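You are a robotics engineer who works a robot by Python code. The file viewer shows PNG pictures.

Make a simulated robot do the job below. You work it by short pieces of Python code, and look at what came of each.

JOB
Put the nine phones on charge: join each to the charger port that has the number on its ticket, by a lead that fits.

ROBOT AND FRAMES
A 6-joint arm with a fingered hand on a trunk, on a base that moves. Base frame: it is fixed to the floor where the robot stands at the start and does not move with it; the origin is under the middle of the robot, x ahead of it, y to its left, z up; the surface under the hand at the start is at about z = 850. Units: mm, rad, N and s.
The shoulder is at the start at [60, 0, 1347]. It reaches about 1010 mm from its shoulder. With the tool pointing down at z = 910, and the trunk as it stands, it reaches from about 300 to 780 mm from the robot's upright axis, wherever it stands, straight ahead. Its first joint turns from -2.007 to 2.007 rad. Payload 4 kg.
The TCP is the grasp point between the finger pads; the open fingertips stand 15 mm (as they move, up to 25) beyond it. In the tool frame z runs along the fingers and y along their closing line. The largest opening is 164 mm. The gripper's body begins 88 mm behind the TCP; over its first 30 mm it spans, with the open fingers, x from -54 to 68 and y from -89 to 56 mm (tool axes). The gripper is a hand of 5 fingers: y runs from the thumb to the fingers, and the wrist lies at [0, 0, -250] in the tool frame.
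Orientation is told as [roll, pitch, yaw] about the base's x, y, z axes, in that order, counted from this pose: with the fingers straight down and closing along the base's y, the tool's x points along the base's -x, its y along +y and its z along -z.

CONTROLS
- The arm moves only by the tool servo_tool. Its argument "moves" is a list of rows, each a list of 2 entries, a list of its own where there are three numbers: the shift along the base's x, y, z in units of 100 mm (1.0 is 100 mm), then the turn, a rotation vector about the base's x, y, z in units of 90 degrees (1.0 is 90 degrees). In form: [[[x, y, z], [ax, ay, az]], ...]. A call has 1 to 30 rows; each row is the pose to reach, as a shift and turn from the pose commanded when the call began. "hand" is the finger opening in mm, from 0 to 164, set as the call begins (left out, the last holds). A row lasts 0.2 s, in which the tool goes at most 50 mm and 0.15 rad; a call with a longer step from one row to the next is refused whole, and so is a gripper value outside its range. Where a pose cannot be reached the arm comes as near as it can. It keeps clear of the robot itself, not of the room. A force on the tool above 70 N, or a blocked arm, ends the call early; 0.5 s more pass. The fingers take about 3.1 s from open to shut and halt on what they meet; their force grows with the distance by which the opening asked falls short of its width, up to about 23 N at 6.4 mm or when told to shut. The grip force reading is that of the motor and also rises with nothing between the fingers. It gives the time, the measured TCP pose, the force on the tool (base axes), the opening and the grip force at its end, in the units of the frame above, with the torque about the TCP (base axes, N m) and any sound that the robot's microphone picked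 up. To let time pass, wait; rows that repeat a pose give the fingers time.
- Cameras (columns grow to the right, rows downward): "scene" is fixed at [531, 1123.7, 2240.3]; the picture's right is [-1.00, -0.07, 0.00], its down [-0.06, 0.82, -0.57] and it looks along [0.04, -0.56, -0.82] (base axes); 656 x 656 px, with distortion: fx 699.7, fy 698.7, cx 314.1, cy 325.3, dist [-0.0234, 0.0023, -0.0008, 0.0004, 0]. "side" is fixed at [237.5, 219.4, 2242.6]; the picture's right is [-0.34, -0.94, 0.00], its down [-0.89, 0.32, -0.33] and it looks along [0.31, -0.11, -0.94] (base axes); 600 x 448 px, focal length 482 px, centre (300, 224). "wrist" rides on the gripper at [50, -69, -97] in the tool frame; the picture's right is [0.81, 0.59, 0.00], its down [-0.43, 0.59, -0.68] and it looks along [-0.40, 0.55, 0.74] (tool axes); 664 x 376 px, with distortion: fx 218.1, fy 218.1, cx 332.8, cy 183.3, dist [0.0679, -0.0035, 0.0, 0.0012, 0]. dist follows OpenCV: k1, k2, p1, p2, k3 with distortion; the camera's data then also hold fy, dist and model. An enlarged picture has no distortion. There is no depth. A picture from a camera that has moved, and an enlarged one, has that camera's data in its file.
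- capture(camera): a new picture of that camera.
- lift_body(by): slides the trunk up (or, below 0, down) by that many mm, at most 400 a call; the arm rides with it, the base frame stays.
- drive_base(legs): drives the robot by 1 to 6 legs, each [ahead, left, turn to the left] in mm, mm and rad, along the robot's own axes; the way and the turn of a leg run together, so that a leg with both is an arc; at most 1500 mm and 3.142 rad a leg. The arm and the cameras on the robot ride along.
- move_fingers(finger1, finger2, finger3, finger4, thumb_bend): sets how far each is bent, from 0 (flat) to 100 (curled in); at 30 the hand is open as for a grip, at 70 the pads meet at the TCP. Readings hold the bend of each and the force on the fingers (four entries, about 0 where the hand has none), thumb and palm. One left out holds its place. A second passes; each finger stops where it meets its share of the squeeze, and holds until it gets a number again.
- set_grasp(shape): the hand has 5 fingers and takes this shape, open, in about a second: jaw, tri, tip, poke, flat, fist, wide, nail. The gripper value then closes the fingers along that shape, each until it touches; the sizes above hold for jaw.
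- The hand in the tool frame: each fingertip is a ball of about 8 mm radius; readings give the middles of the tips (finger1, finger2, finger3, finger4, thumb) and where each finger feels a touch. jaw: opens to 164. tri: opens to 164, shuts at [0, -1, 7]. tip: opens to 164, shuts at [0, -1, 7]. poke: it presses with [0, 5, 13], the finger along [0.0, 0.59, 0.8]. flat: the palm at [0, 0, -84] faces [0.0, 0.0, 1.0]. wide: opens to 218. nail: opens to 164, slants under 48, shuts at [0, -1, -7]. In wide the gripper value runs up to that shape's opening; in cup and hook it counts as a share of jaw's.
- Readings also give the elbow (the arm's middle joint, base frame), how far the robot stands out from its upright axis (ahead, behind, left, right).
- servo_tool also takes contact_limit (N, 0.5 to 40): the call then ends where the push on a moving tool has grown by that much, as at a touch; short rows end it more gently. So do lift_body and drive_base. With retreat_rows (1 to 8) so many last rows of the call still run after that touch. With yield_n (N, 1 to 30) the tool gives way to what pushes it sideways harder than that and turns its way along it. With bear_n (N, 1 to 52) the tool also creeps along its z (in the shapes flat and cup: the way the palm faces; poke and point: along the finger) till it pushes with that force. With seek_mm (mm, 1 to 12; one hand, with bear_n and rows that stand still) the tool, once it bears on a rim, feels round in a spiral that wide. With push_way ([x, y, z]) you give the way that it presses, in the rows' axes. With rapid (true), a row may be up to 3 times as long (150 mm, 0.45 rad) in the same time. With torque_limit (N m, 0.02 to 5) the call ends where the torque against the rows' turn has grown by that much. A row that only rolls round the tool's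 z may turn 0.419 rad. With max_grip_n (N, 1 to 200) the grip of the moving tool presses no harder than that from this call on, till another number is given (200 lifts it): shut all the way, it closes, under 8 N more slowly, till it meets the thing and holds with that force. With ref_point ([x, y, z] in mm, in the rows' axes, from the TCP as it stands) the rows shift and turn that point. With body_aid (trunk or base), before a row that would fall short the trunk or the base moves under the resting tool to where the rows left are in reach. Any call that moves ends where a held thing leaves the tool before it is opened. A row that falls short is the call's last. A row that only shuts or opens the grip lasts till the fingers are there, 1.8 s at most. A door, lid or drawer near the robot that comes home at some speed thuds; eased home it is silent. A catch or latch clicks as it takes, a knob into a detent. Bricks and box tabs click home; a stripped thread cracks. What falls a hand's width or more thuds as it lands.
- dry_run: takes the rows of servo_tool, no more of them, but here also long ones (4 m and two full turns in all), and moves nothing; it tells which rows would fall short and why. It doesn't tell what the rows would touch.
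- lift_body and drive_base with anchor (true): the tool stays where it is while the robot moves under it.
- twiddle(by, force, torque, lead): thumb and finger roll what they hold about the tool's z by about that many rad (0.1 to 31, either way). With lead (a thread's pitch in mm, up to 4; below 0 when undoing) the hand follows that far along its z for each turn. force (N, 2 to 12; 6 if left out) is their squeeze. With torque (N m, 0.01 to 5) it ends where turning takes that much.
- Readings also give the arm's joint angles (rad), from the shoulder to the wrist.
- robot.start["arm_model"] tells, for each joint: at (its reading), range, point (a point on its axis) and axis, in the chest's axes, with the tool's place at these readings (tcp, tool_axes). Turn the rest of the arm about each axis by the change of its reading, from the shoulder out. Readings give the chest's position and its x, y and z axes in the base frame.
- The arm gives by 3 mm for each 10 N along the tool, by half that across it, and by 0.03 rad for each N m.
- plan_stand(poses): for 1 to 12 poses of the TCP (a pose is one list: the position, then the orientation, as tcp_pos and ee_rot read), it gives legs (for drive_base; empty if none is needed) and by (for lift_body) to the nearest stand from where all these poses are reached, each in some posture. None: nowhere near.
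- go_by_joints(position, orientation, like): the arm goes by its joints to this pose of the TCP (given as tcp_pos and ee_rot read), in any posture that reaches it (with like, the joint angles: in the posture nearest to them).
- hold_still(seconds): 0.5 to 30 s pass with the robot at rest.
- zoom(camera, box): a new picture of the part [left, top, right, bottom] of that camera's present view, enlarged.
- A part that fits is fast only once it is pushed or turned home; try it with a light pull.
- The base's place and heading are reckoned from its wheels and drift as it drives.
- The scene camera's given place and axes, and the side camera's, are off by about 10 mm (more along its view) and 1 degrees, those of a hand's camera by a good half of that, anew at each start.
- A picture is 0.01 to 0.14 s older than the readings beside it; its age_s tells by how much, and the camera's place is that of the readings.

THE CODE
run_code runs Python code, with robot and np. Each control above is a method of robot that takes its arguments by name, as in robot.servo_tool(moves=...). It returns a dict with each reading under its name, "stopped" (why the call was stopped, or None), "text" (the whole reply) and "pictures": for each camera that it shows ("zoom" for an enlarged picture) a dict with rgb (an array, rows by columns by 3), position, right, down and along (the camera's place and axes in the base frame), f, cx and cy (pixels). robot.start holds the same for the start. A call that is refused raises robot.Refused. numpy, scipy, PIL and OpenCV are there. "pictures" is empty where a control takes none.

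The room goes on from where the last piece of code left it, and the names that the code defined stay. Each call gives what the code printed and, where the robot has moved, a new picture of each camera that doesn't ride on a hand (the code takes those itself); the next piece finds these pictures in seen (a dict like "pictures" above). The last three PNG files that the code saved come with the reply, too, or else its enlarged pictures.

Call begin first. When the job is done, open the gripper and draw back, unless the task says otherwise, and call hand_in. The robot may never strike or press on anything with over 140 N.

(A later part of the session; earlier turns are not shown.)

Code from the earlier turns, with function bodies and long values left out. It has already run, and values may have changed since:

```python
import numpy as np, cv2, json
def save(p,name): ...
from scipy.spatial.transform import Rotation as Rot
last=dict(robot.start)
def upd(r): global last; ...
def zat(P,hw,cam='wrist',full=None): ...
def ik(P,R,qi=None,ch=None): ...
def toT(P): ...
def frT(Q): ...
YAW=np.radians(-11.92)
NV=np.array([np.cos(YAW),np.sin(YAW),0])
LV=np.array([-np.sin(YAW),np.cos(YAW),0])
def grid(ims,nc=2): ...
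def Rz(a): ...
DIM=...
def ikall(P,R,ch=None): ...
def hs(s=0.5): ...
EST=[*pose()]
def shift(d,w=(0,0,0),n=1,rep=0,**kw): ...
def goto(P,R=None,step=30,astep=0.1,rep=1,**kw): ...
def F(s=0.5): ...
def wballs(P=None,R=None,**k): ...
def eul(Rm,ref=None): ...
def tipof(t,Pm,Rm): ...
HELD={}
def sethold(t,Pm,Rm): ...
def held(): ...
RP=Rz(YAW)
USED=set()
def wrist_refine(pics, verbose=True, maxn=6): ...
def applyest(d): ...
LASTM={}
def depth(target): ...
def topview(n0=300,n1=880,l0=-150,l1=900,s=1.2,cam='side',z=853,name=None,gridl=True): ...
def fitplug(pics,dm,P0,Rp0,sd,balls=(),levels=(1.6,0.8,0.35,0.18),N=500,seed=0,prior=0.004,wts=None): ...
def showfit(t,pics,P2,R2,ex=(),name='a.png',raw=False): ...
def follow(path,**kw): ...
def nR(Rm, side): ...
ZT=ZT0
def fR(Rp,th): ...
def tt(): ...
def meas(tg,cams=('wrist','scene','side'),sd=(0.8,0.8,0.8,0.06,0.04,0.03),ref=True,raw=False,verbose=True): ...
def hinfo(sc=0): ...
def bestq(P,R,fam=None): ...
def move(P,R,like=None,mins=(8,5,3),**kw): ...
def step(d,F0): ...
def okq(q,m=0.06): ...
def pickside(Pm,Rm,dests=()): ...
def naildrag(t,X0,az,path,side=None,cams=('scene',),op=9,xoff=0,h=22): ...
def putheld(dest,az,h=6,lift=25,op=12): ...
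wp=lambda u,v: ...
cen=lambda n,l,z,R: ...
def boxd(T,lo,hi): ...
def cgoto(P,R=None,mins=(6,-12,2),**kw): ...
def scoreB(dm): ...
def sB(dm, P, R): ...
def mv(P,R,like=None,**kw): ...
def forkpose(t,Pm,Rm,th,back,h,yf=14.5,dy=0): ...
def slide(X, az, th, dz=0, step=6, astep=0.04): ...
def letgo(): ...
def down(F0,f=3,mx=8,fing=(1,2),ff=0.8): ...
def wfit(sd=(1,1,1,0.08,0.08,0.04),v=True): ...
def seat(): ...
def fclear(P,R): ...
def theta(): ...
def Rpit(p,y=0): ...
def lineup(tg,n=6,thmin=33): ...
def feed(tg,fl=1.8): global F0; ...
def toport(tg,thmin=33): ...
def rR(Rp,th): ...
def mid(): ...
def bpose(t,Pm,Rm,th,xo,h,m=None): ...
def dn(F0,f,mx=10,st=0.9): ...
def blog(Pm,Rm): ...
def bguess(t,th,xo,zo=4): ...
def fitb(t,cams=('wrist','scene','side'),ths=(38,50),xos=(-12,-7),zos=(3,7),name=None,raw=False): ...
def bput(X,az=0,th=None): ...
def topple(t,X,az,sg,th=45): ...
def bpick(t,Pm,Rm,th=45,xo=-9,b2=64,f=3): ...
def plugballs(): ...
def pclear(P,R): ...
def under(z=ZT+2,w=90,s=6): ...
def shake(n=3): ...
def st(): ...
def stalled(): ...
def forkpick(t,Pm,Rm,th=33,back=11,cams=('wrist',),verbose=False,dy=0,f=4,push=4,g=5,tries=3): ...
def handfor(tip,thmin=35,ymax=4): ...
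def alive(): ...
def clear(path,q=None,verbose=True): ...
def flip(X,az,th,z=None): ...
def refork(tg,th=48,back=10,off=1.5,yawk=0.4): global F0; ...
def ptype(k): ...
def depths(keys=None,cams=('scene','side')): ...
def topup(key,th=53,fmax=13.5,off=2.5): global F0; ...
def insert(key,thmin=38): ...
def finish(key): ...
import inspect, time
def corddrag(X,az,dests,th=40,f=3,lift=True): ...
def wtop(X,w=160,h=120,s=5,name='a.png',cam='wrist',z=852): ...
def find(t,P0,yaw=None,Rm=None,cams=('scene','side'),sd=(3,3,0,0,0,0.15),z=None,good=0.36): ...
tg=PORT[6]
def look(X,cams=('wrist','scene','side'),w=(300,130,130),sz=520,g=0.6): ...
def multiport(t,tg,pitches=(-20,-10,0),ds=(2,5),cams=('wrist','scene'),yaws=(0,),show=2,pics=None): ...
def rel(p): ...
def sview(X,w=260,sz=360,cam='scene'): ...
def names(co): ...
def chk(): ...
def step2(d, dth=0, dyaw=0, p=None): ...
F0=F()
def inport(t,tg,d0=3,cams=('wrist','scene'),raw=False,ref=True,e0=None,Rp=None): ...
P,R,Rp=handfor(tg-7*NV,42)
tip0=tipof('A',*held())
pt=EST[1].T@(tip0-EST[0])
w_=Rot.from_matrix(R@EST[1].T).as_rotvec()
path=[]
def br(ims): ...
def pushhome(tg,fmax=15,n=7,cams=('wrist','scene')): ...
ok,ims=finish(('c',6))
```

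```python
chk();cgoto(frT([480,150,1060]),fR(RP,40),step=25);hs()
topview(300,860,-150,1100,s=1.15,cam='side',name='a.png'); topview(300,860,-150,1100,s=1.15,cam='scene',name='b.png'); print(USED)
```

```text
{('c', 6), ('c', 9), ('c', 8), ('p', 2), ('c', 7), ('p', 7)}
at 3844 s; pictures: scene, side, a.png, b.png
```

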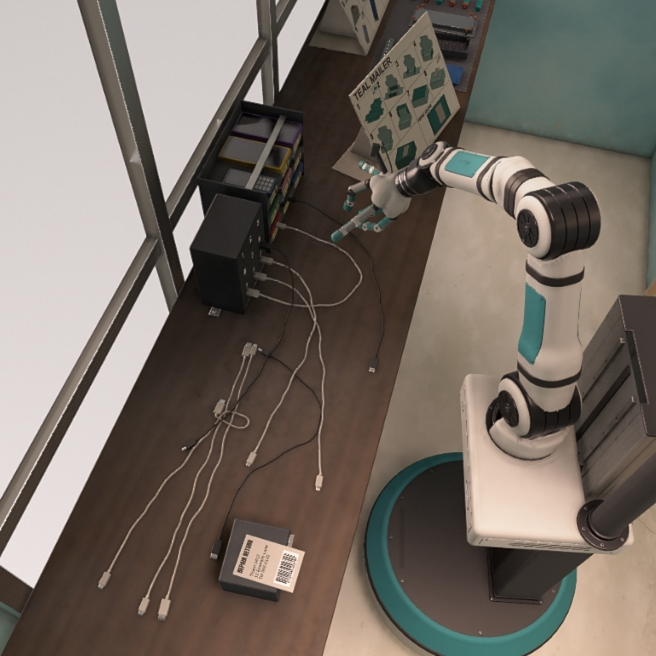

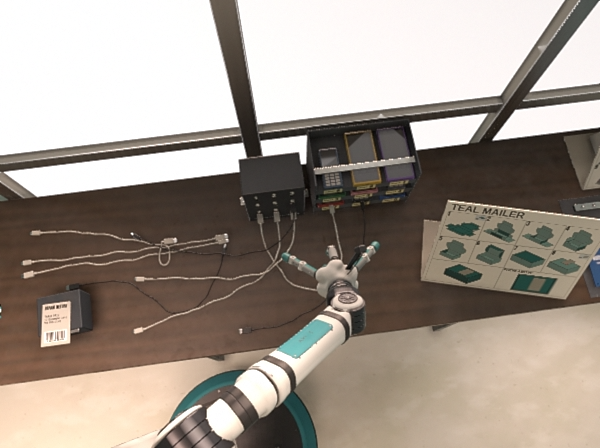

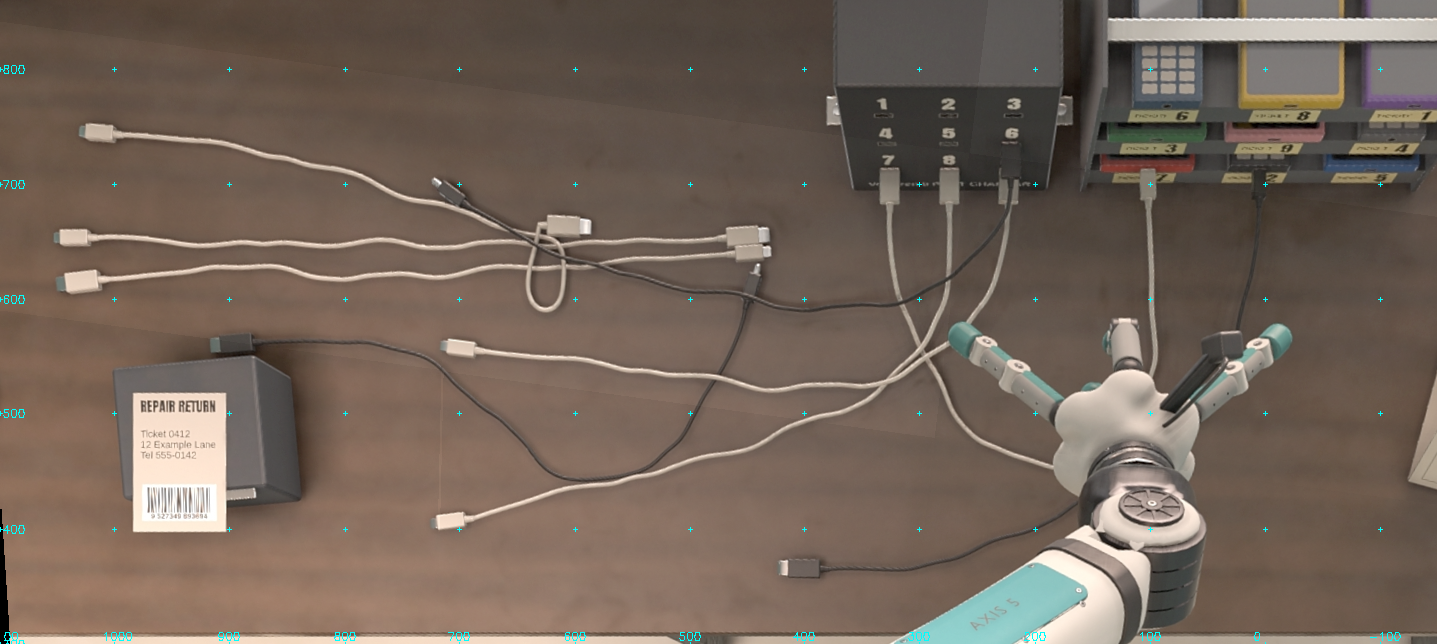

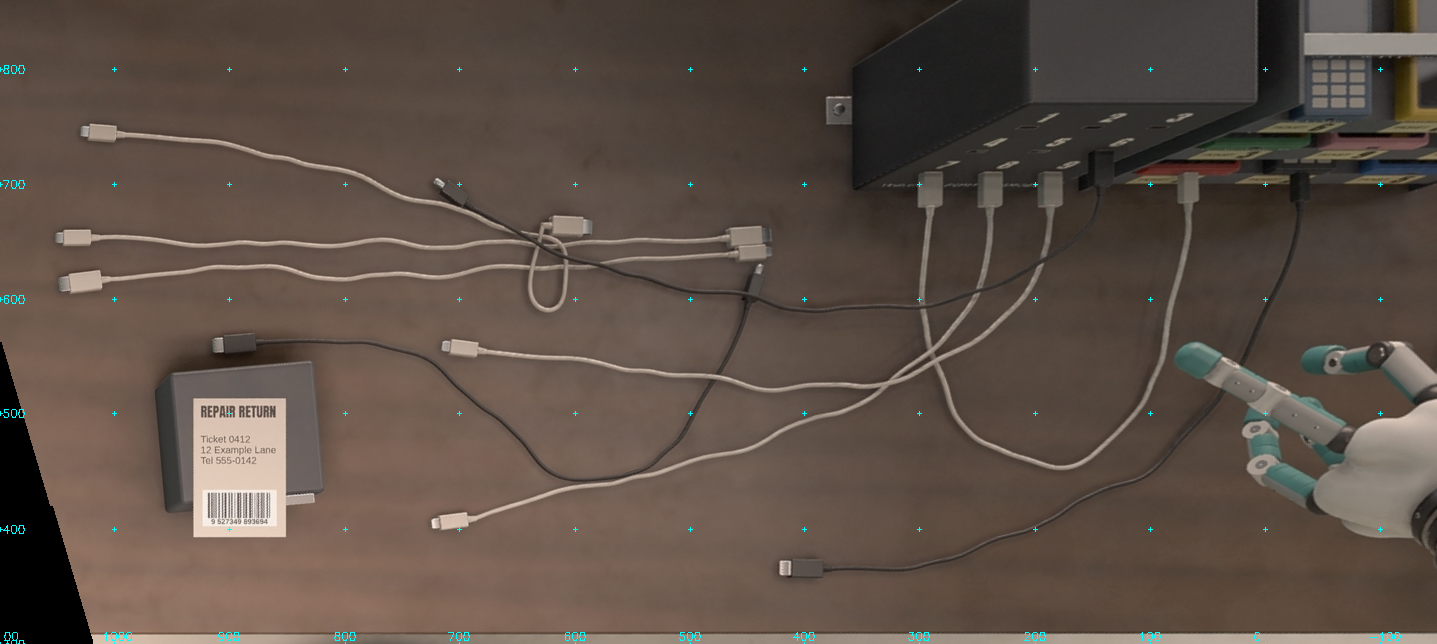

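```python
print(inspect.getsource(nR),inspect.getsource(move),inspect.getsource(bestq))
Pm,Rm,ims=find('B',frT([693,706,854]),yaw=YAW+np.radians(53),cams=('scene','side'),sd=(4,4,0,0,0,0.15))
a=wtop((660,660),w=220,h=160,s=4,cam='side',name='a.png');a=wtop((660,660),w=220,h=160,s=4,cam='scene',name='b.png')
print(pickside(Pm,Rm,[((765,620),65)]))
```

```text
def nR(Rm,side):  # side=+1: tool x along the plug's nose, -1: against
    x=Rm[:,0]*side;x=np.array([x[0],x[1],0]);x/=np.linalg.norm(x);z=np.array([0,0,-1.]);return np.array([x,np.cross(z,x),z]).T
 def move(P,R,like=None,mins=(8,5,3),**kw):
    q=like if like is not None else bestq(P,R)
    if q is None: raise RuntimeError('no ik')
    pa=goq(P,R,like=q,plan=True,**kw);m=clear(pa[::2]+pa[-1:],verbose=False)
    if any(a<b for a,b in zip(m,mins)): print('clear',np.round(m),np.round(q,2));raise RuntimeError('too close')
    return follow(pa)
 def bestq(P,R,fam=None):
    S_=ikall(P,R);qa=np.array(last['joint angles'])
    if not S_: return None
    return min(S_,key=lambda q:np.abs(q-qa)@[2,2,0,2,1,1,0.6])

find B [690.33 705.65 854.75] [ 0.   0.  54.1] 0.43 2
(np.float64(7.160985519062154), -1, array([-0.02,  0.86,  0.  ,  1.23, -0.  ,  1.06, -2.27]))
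at 3844 s; pictures: a.png, b.png
```

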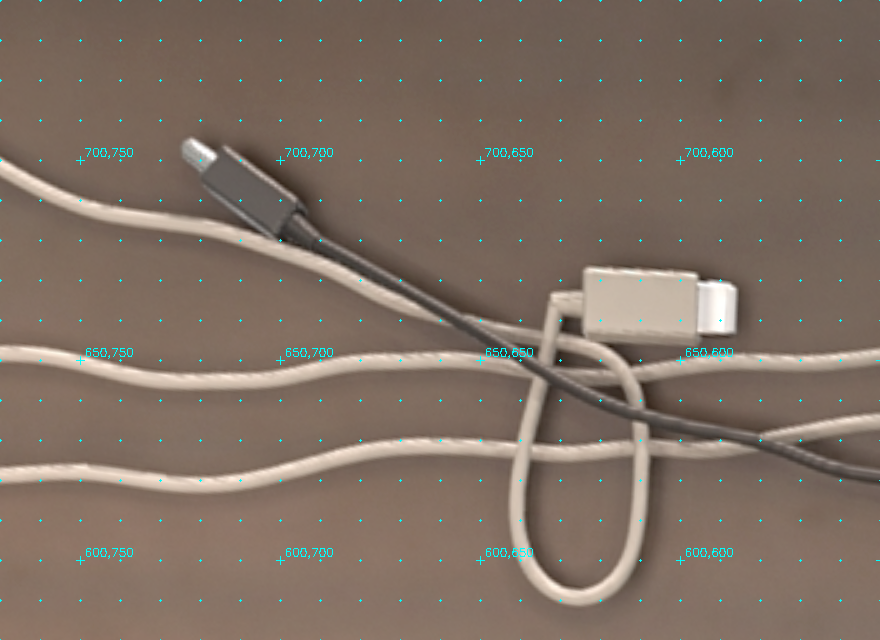

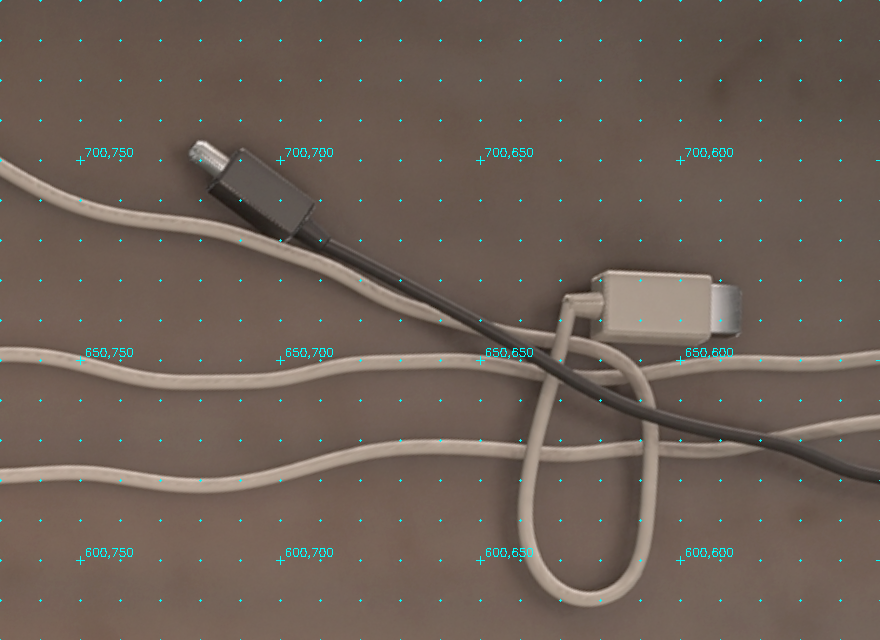

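```python
def npick(t,Pm,Rm,side,xoff=0,g=5,refine=True,op=11,up=0):
    R=nR(Rm,side);W=DIM[t]['W'];shift([0,0,0],rep=0,hand=W+op)
    P=Pm+Rm[:,0]*xoff+R@[0,1.7,0];P[2]=ZT+22;goto(P,R);hs()
    if refine: Pm,Rm,ims=find(t,Pm,Rm=Rm,cams=('wrist',),sd=(2,2,0,0,0,0.05),good=0.3);R=nR(Rm,side);LASTM['pick']=ims
    P=Pm+Rm[:,0]*xoff+R@[0,1.7,0];P[2]=ZT+6+up;goto(P,R,step=10);F0=F()
    for i in range(10):
        shift([0,0,-1.2],rep=1,g=0.1)
        ff=[last['finger forces'][k] for k in(1,2,4)]
        if (max(ff) if up else min(ff))>0.4 or (F()-F0)[2]>5: break
    print('down',toT(EST[0]).round(1),last['finger forces'])
    if up: shift([0,0,up],rep=1,g=0.1)
    r=shift([0,0,0],rep=2,hand=0,max_grip_n=g);sethold(t,Pm,Rm)
    r=shift([0,0,24],n=3,rep=1);print('held',last['grip_width'],last['finger forces'],r['stopped'])
    return Pm,Rm
side=-1
mv(frT([560,520,1040]),nR(RP@Rz(np.radians(54)),side),like=ik(frT([560,520,1040]),nR(RP@Rz(np.radians(54)),side),np.array([0,0.5,0,1.5,0,1.1,-2.27]))[0])
cgoto(Pm+[0,0,70],nR(Rm,side),step=25)
upd(robot.set_grasp(shape='nail'))
Pm,Rm=npick('B',Pm,Rm,side,op=8,xoff=5,up=2.5)
save(np.hstack(look(EST[0]-[0,0,10],w=(370,400,400))),'a.png')
```

```text
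find B [688.06 705.57 854.75] [ 0.   0.  55.3] 0.39 2
down [689.1 711.1 850.8] [2.7, 0.1, 0.0, 0.1, 0.1, 0.1]
held 7.1 [0.1, 3.4, 4.0, 0.0, 6.8, 0.0] None
at 3875 s; pictures: scene, side, a.png
```

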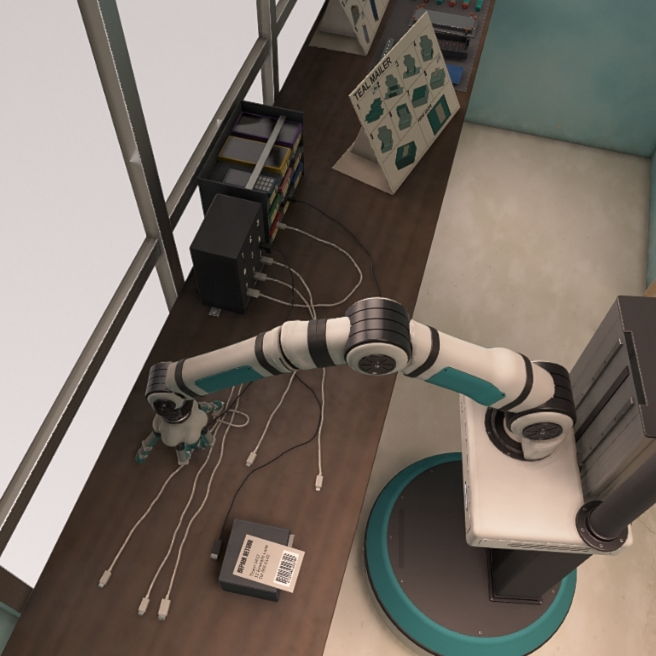

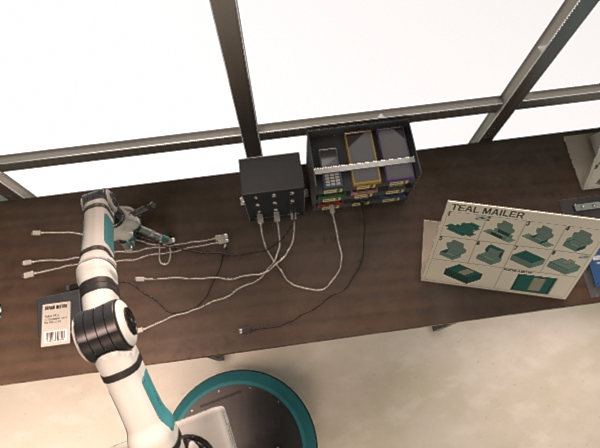

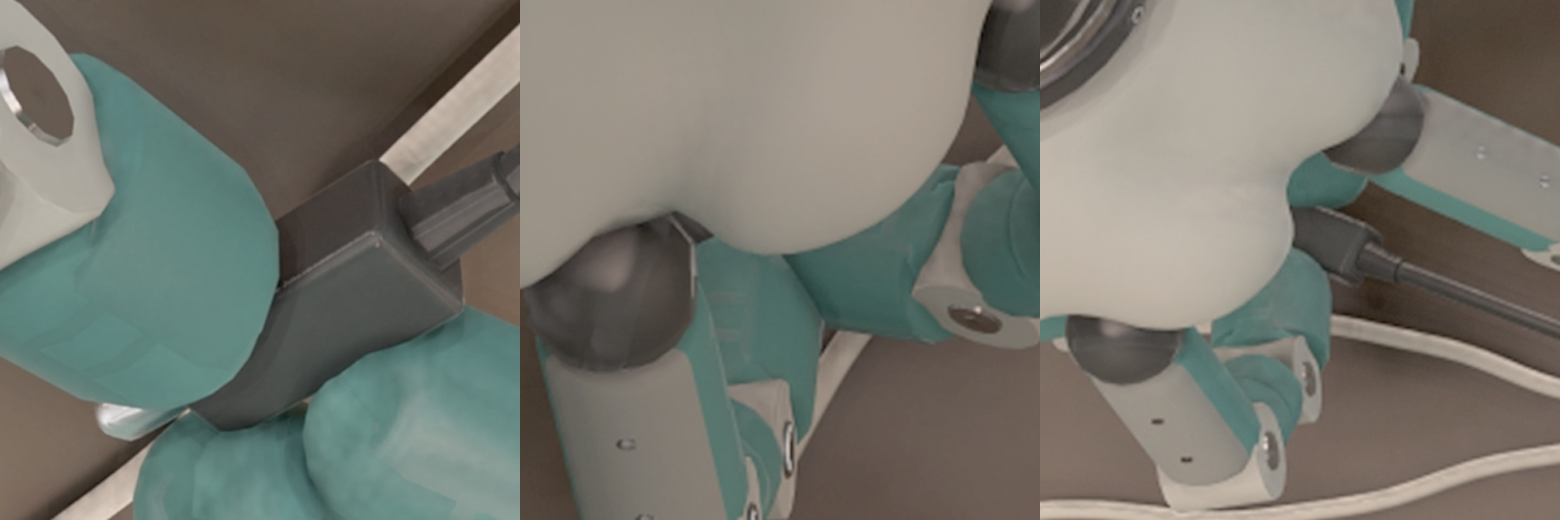

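```python
def ngo(X,az,h,step=14):
    R=RP@Rz(np.radians(az))@HELD['R'].T;r=cgoto(frT([X[0],X[1],ZT+h]),R,step=step,astep=0.08,rep=0)
    if r['stopped']: raise RuntimeError('stop '+str(r['stopped']))
    return r
for X,h in(((775,640),150),((770,625),10)): print([q.round(2) for q in ikall(frT([X[0],X[1],ZT+h]),RP@Rz(np.radians(62))@HELD['R'].T)])
ngo((695,690),56,90);ngo((700,675),58,170);ngo((765,655),60,170);hs();print(last['finger forces'],last['grip_width'])
topview(480,860,200,800,s=1.6,cam='scene',name='a.png');topview(480,860,200,800,s=1.6,cam='side',name='b.png');
```

```text
[]
[array([ 0.11,  1.16,  0.  ,  0.82, -0.01,  1.16, -2.54])]
[0.0, 3.4, 3.9, 0.0, 6.8, 0.0] 7.1
at 3880 s; pictures: scene, side, a.png, b.png
```

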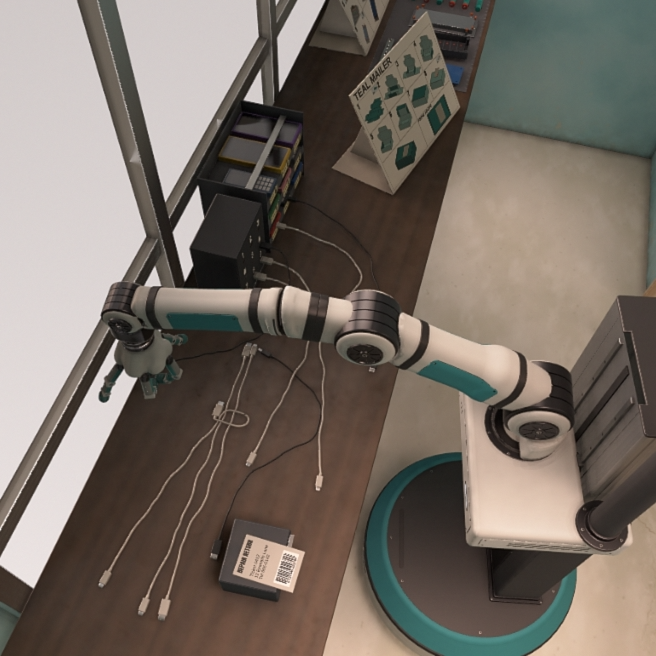

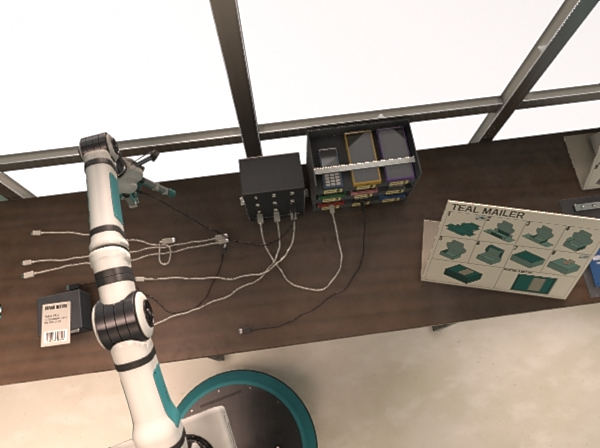

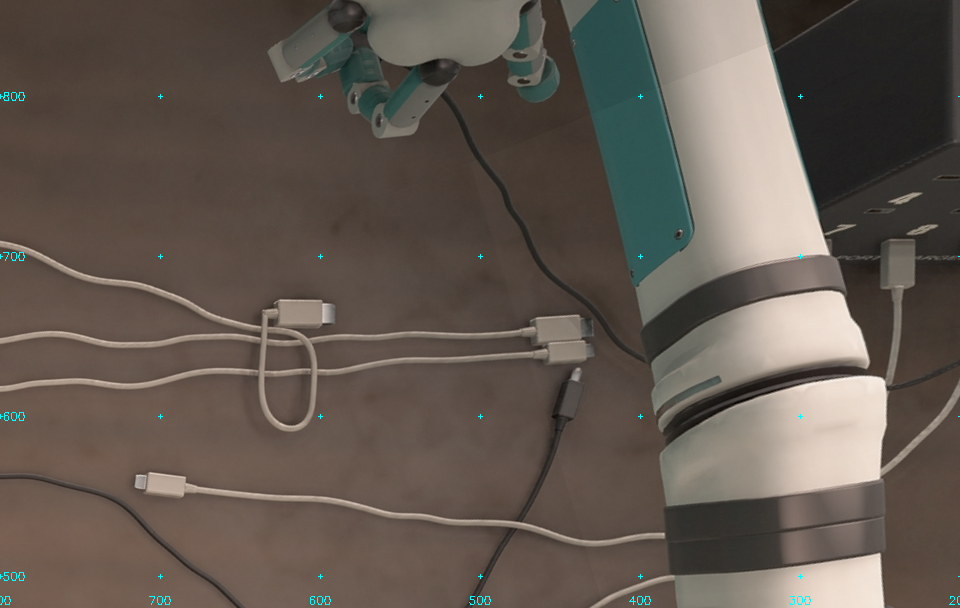

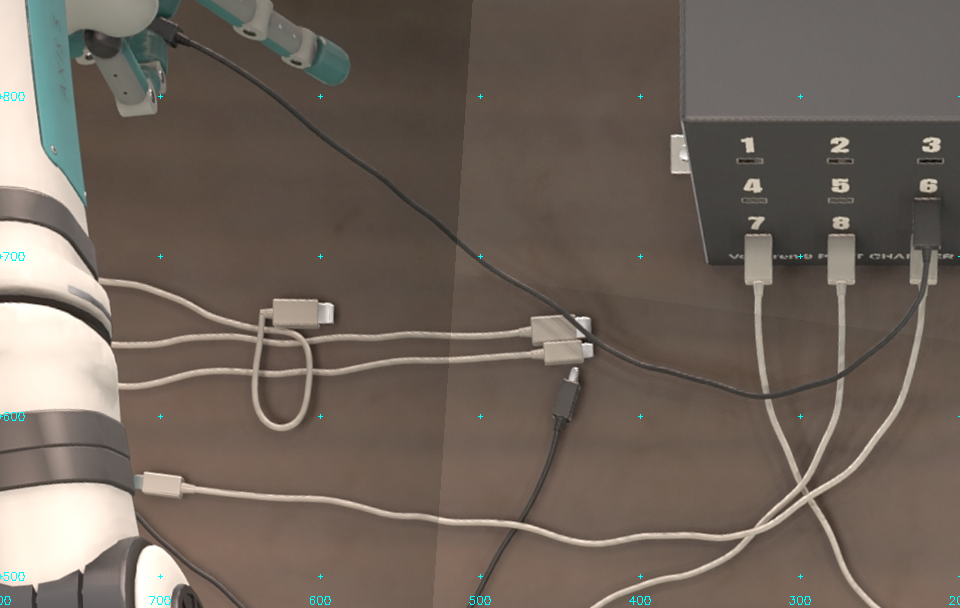

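```python
for X,h in(((785,625),110),((795,612),60),((795,612),8)): print([q.round(2) for q in ikall(frT([X[0],X[1],ZT+h]),RP@Rz(np.radians(66))@HELD['R'].T)])
ngo((780,640),64,120);ngo((793,625),66,70)
putheld((795,622),66,h=1.5,lift=30)
cgoto(EST[0]+frT([-120,150,30]),step=25);hs()
topview(480,860,200,800,s=1.6,cam='side',name='b.png');
```

```text
[array([ 0.11,  1.13,  0.  ,  0.63, -0.01,  1.39, -2.62])]
[array([ 0.13,  1.23,  0.  ,  0.56, -0.01,  1.35, -2.64])]
[array([ 0.13,  1.3 ,  0.  ,  0.56, -0.01,  1.28, -2.63])]
at 3890 s; pictures: scene, side, b.png
```

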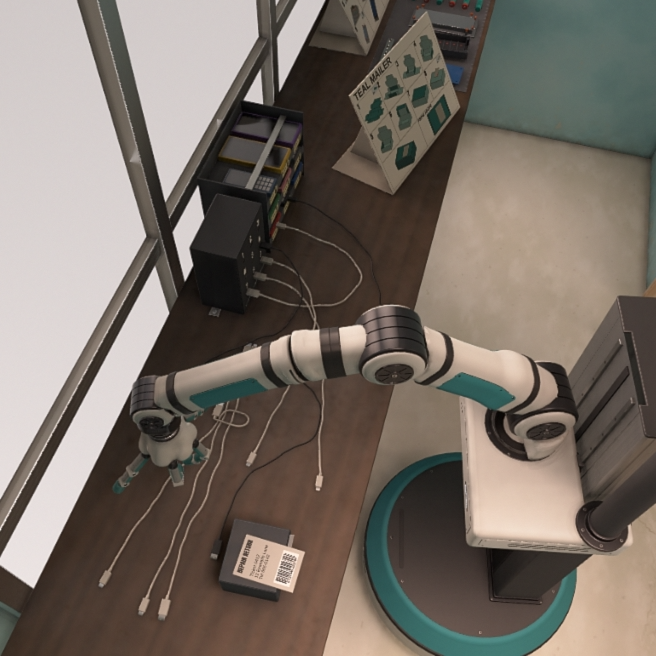

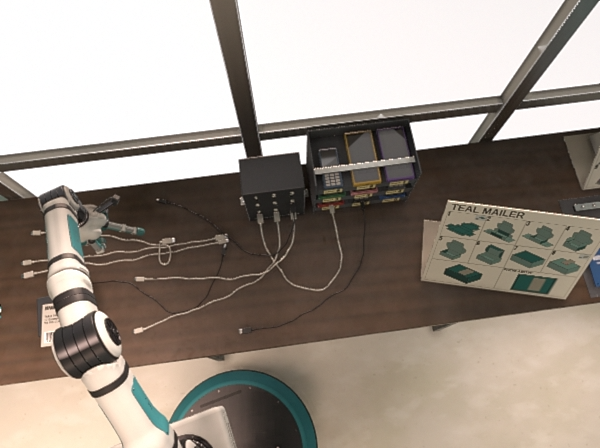

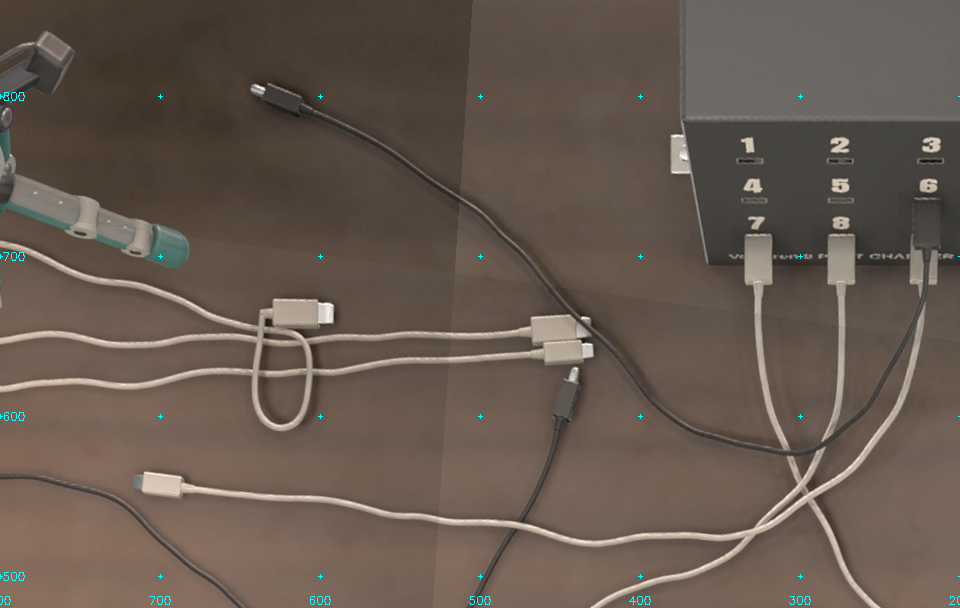

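```python
Pm,Rm,ims=find('A',frT([664,613,854]),yaw=YAW+np.radians(-90),cams=('side',),sd=(3,3,0,0,0,0.1))
for sd_ in(1,-1):
    for da in(0,8,14,20):
        print(sd_,da,[q.round(2) for q in ikall(Pm+[0,0,20],nR(Rm@Rz(np.radians(da)),sd_))])
save(grid(ims),'a.png')
```

```text
find A [663.48 614.16 854.  ] [  0.    0.  -89.7] 0.56 2
1 0 []
1 8 []
1 14 [array([0.12, 0.8 , 0.  , 1.45, 0.  , 0.89, 3.  ])]
1 20 [array([0.12, 0.8 , 0.  , 1.45, 0.  , 0.89, 2.89])]
-1 0 [array([0.12, 0.8 , 0.  , 1.45, 0.  , 0.89, 0.1 ])]
-1 8 [array([ 0.12,  0.8 ,  0.  ,  1.45,  0.  ,  0.89, -0.04])]
-1 14 [array([ 0.12,  0.8 ,  0.  ,  1.45,  0.  ,  0.89, -0.14])]
-1 20 [array([ 0.12,  0.8 ,  0.  ,  1.45,  0.  ,  0.89, -0.25])]
at 3890 s; pictures: a.png
```

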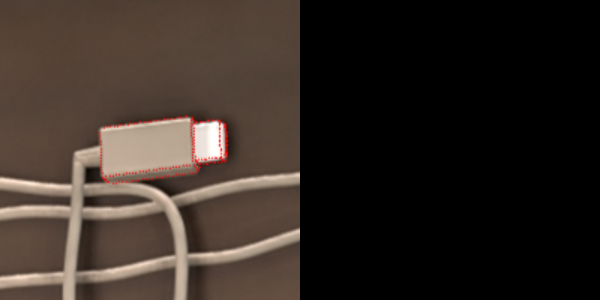

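```python
def npick(t,Pm,Rm,side,xoff=0,g=5,refine=True,op=11,up=0,da=0):
    Z=Rz(np.radians(da));R=nR(Rm@Z,side);W=DIM[t]['W'];shift([0,0,0],rep=0,hand=W+op)
    P=Pm+Rm[:,0]*xoff+R@[0,1.7,0];P[2]=ZT+22;goto(P,R);hs()
    if refine: Pm,Rm,ims=find(t,Pm,Rm=Rm,cams=('wrist',),sd=(2,2,0,0,0,0.05),good=0.3);R=nR(Rm@Z,side);LASTM['pick']=ims
    P=Pm+Rm[:,0]*xoff+R@[0,1.7,0];P[2]=ZT+6+up;goto(P,R,step=10);F0=F()
    for i in range(10):
        shift([0,0,-1.2],rep=1,g=0.1)
        ff=[last['finger forces'][k] for k in(1,2,4)]
        if (max(ff) if up else min(ff))>0.4 or (F()-F0)[2]>5: break
    print('down',toT(EST[0]).round(1),last['finger forces'])
    if up: shift([0,0,max(0,ZT+1+up-EST[0][2])],rep=1,g=0.1)
    r=shift([0,0,0],rep=2,hand=0,max_grip_n=g)
    if da: Pm=Pm+Rm[:,0]*xoff-(Rm@Z)[:,0]*xoff;Rm=Rm@Z
    sethold(t,Pm,Rm)
    r=shift([0,0,24],n=3,rep=1);print('held',last['grip_width'],last['finger forces'],r['stopped'])
    return Pm,Rm
R=nR(Rm@Rz(np.radians(18)),1);q=ikall(Pm+[0,0,70],R)[0];print(q.round(2))
mv(Pm+[0,0,70],R,like=q)
Pm,Rm=npick('A',Pm,Rm,1,op=11,xoff=4,up=2,da=18)
print(np.round(last['joint angles'],2))
save(np.hstack(look(EST[0]-[0,0,10],w=(370,400,400))),'a.png');topview(480,860,400,900,s=1.6,cam='side',name='b.png');
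```

```text
[0.12 0.72 0.   1.44 0.   0.98 2.93]
find A [661.52 615.33 854.  ] [  0.    0.  -89.6] 0.57 2
down [659.9 610.4 851.4] [0.0, 0.0, 0.0, 0.0, 0.0, 0.0]
held 17.5 [0.1, 2.3, 0.0, 0.0, 3.8, 0.0] None
[0.12 0.78 0.   1.47 0.   0.88 2.92]
at 3917 s; pictures: scene, side, a.png, b.png
```

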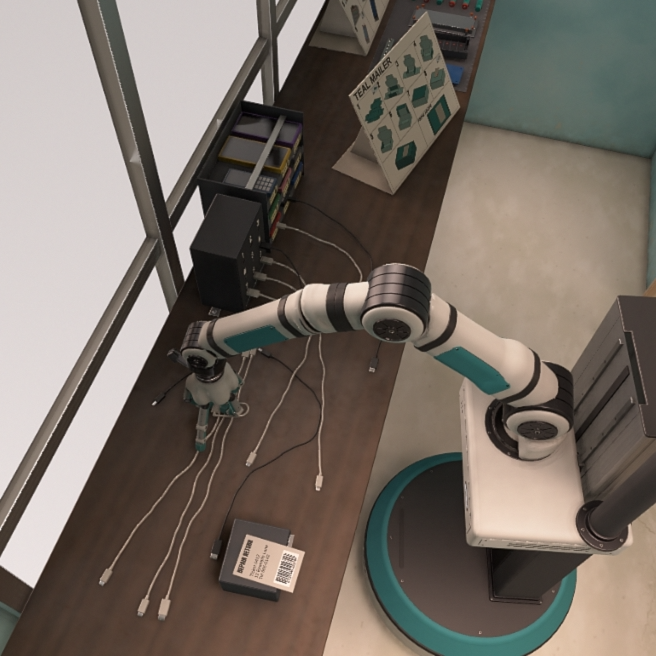

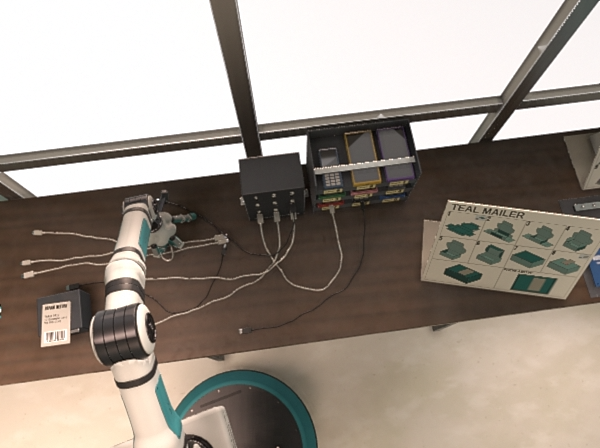

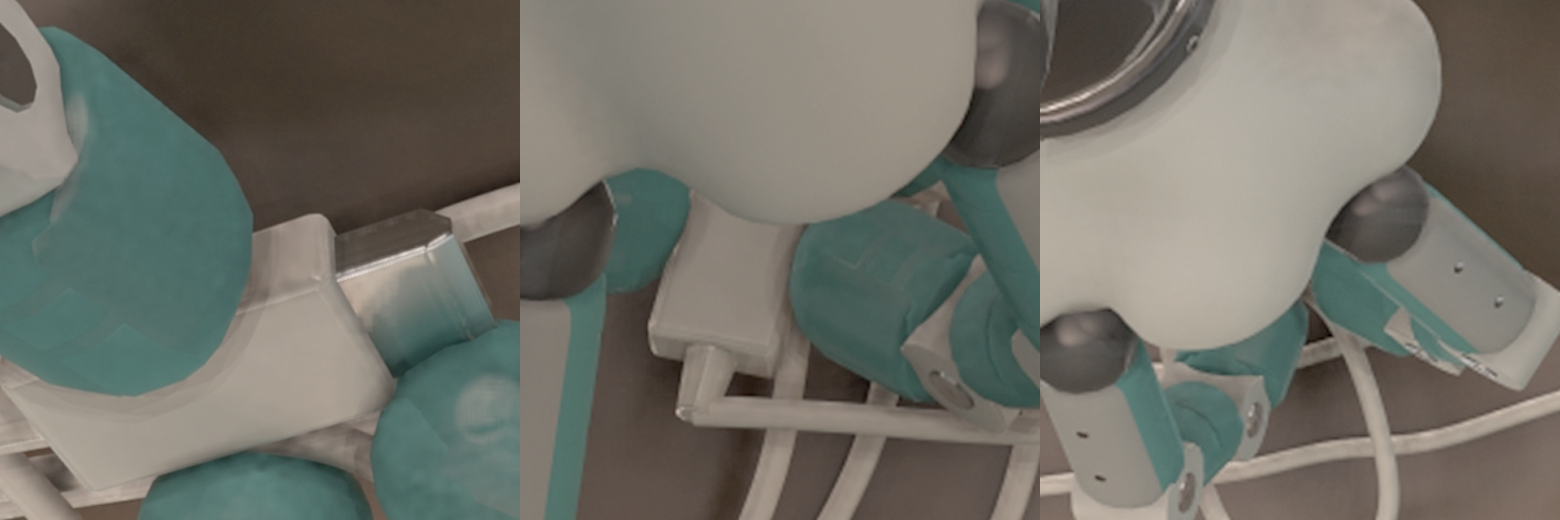

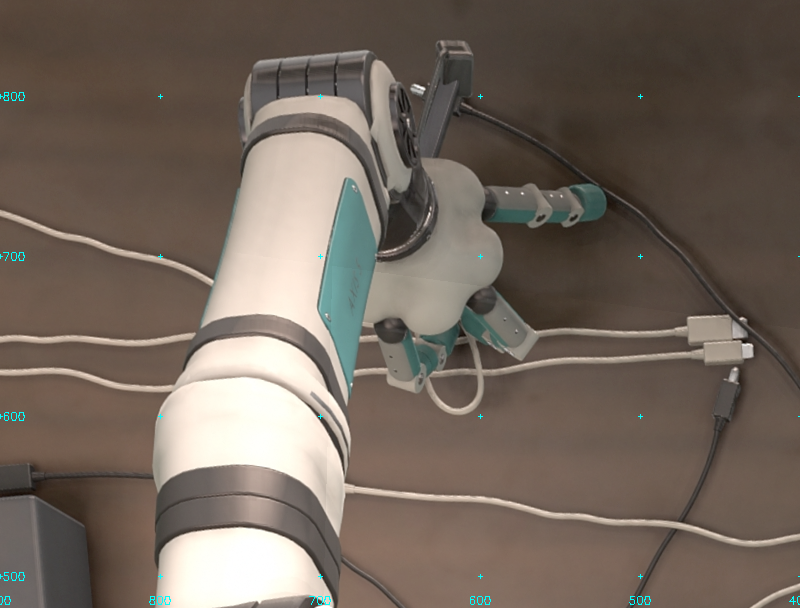

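```python
shift([0,0,0],rep=3,hand=0,max_grip_n=8);hs();print(last['grip_width'],last['finger forces'])
def npath(pts,step=14,astep=0.12):
    Rh=EST[1]@HELD['R'];a0=eul(Rh)[2];a0+=360*round((pts[0][1]-a0)/360);p0=toT(EST[0]);path=[];Rs=EST[1].copy();aa=a0
    for X,a,h in pts:
        p1=np.array([X[0],X[1],ZT+h]);n=int(max(np.linalg.norm(p1-p0)/step,abs(np.radians(a-a0))/astep))+1
        for k in range(1,n+1): path.append((frT(p0+(p1-p0)*k/n),Rz(np.radians(a0+(a-a0)*k/n-aa))@Rs))
        p0,a0=p1,a
    q=np.array(last['joint angles'])
    for P,R in path:
        q,e=ik(P,R,q)
        if e>0.5 or not okq(q,0.01): print('ik',toT(P).round(),q.round(2),e);raise RuntimeError('reach')
    m=clear(path[::2]+path[-1:],verbose=False)
    if m[0]<6 or m[2]<5: raise RuntimeError('too close %s'%m)
    r=follow(path);hs();print('npath',toT(EST[0]).round(),np.round(last['joint angles'],2),last['grip_width'],last['finger forces'][:5],r['stopped']);return r
npath([((690,635),-40,45),((690,690),20,55),((640,745),80,70),((560,745),130,80)])
topview(380,860,300,1100,s=1.3,cam='side',name='b.png');topview(380,860,300,1100,s=1.3,cam='scene',name='a.png');
```

```text
16.4 [0.0, 3.3, 0.0, 0.0, 5.6, 0.1]
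Traceback (most recent call last):
  File "code280", line 15, in <module>
    npath([((690,635),-40,45),((690,690),20,55),((640,745),80,70),((560,745),130,80)])
    ~~~~~^^^^^^^^^^^^^^^^^^^^^^^^^^^^^^^^^^^^^^^^^^^^^^^^^^^^^^^^^^^^^^^^^^^^^^^^^^^^^
  File "code280", line 13, in npath
    if m[0]<6 or m[2]<5: raise RuntimeError('too close %s'%m)
                         ^^^^^^^^^^^^^^^^^^^^^^^^^^^^^^^^^^^^
RuntimeError: too close [np.float64(0.5320088565787007), np.float64(15.490746690569267), np.float64(172.101998060563)]
at 3918 s; pictures: scene, side
```

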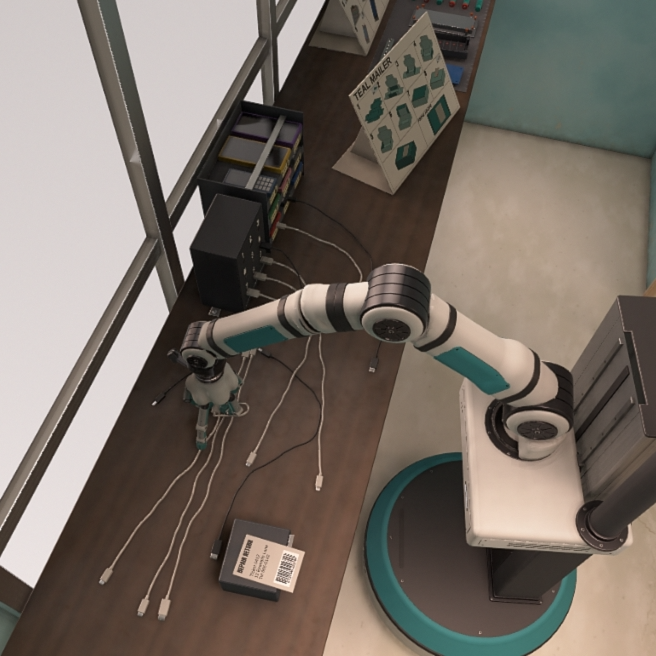

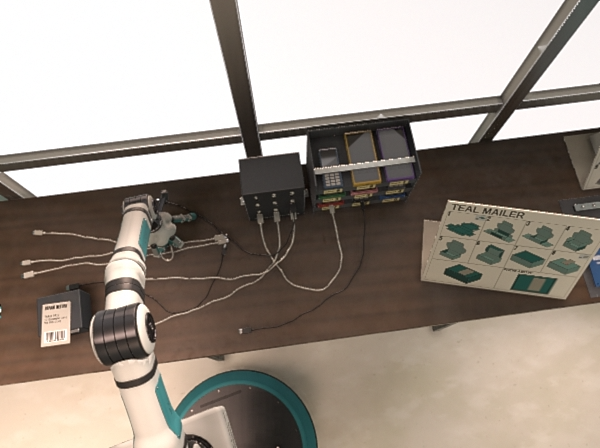

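```python
npath([((685,635),-40,45),((680,680),20,60),((635,715),80,80),((565,700),135,95)])
topview(380,860,300,1100,s=1.3,cam='side',name='b.png');topview(380,860,300,1100,s=1.3,cam='scene',name='a.png');
```

```text
npath [565. 701. 945.] [-0.07  0.5   0.    1.76  0.    0.89 -0.49] 16.1 [0.1, 3.0, 1.8, 0.1, 5.2] None
at 3926 s; pictures: scene, side, b.png, a.png
```

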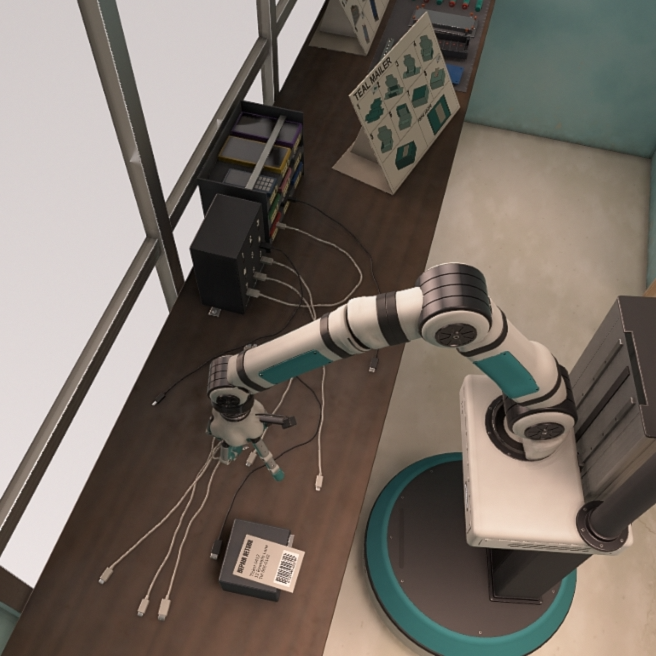

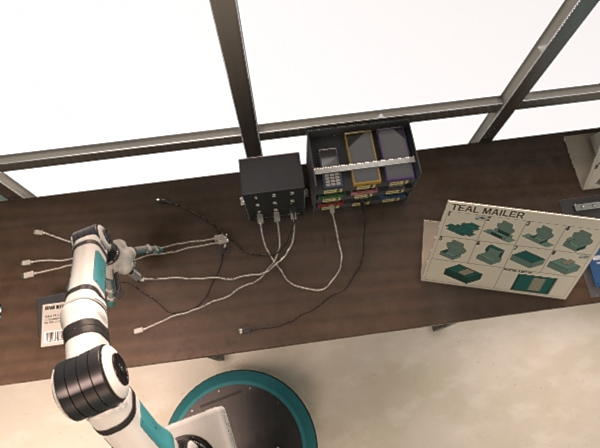

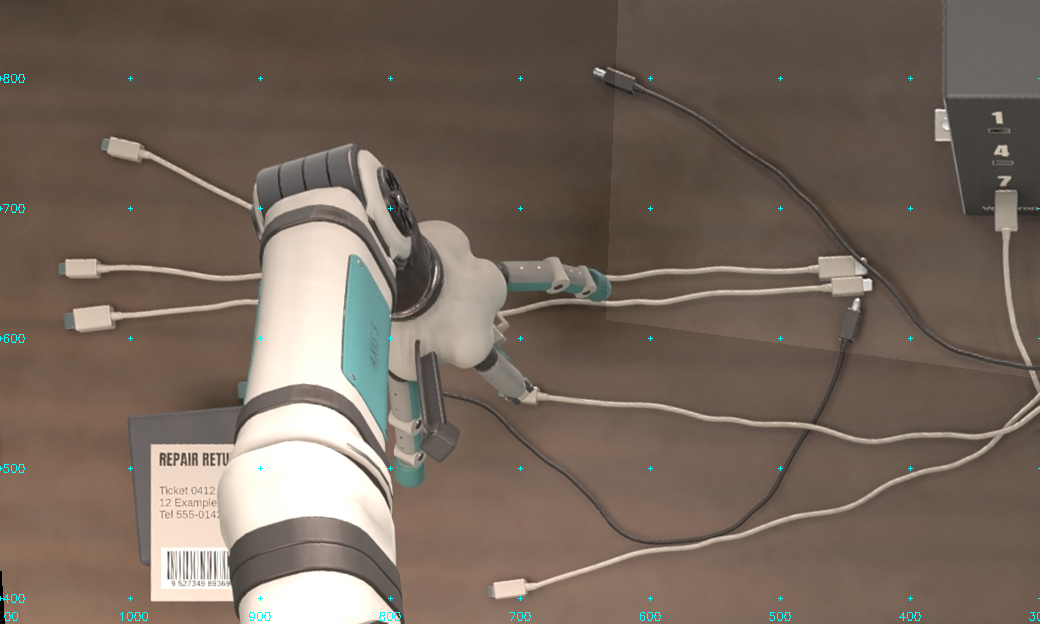

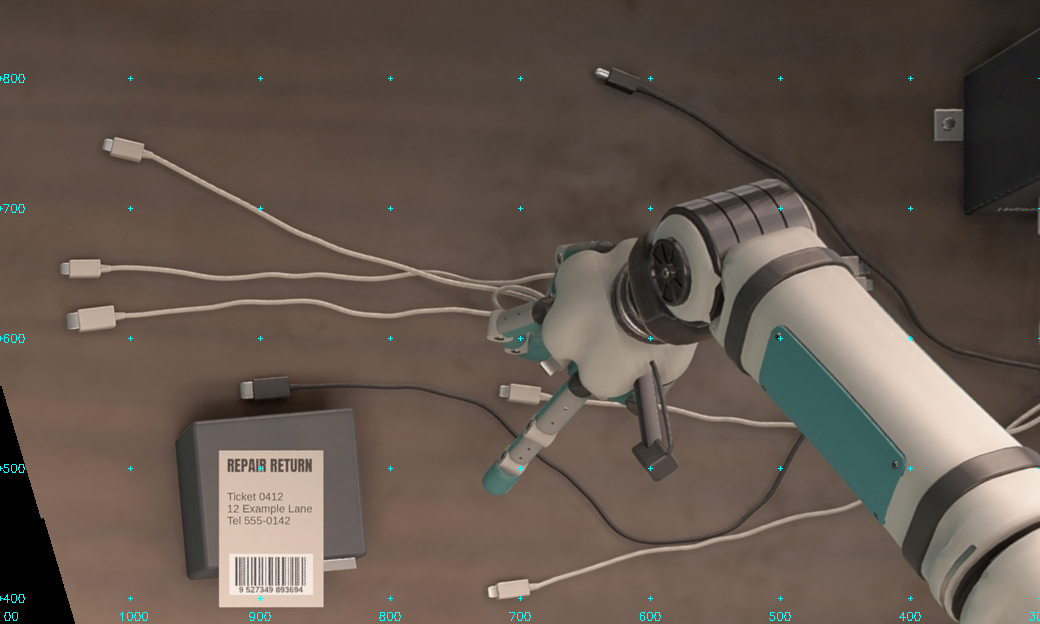

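```python
npath([((505,640),180,100),((480,540),215,100),((470,450),235,90)])
topview(380,860,300,1100,s=1.3,cam='side',name='b.png');topview(380,860,300,1100,s=1.3,cam='scene',name='a.png');
```

```text
npath [470. 449. 940.] [ 0.45  0.26  0.    2.13 -0.01  0.75 -2.75] 16.0 [0.0, 2.5, 1.9, 0.1, 5.2] None
at 3932 s; pictures: scene, side, b.png, a.png
```

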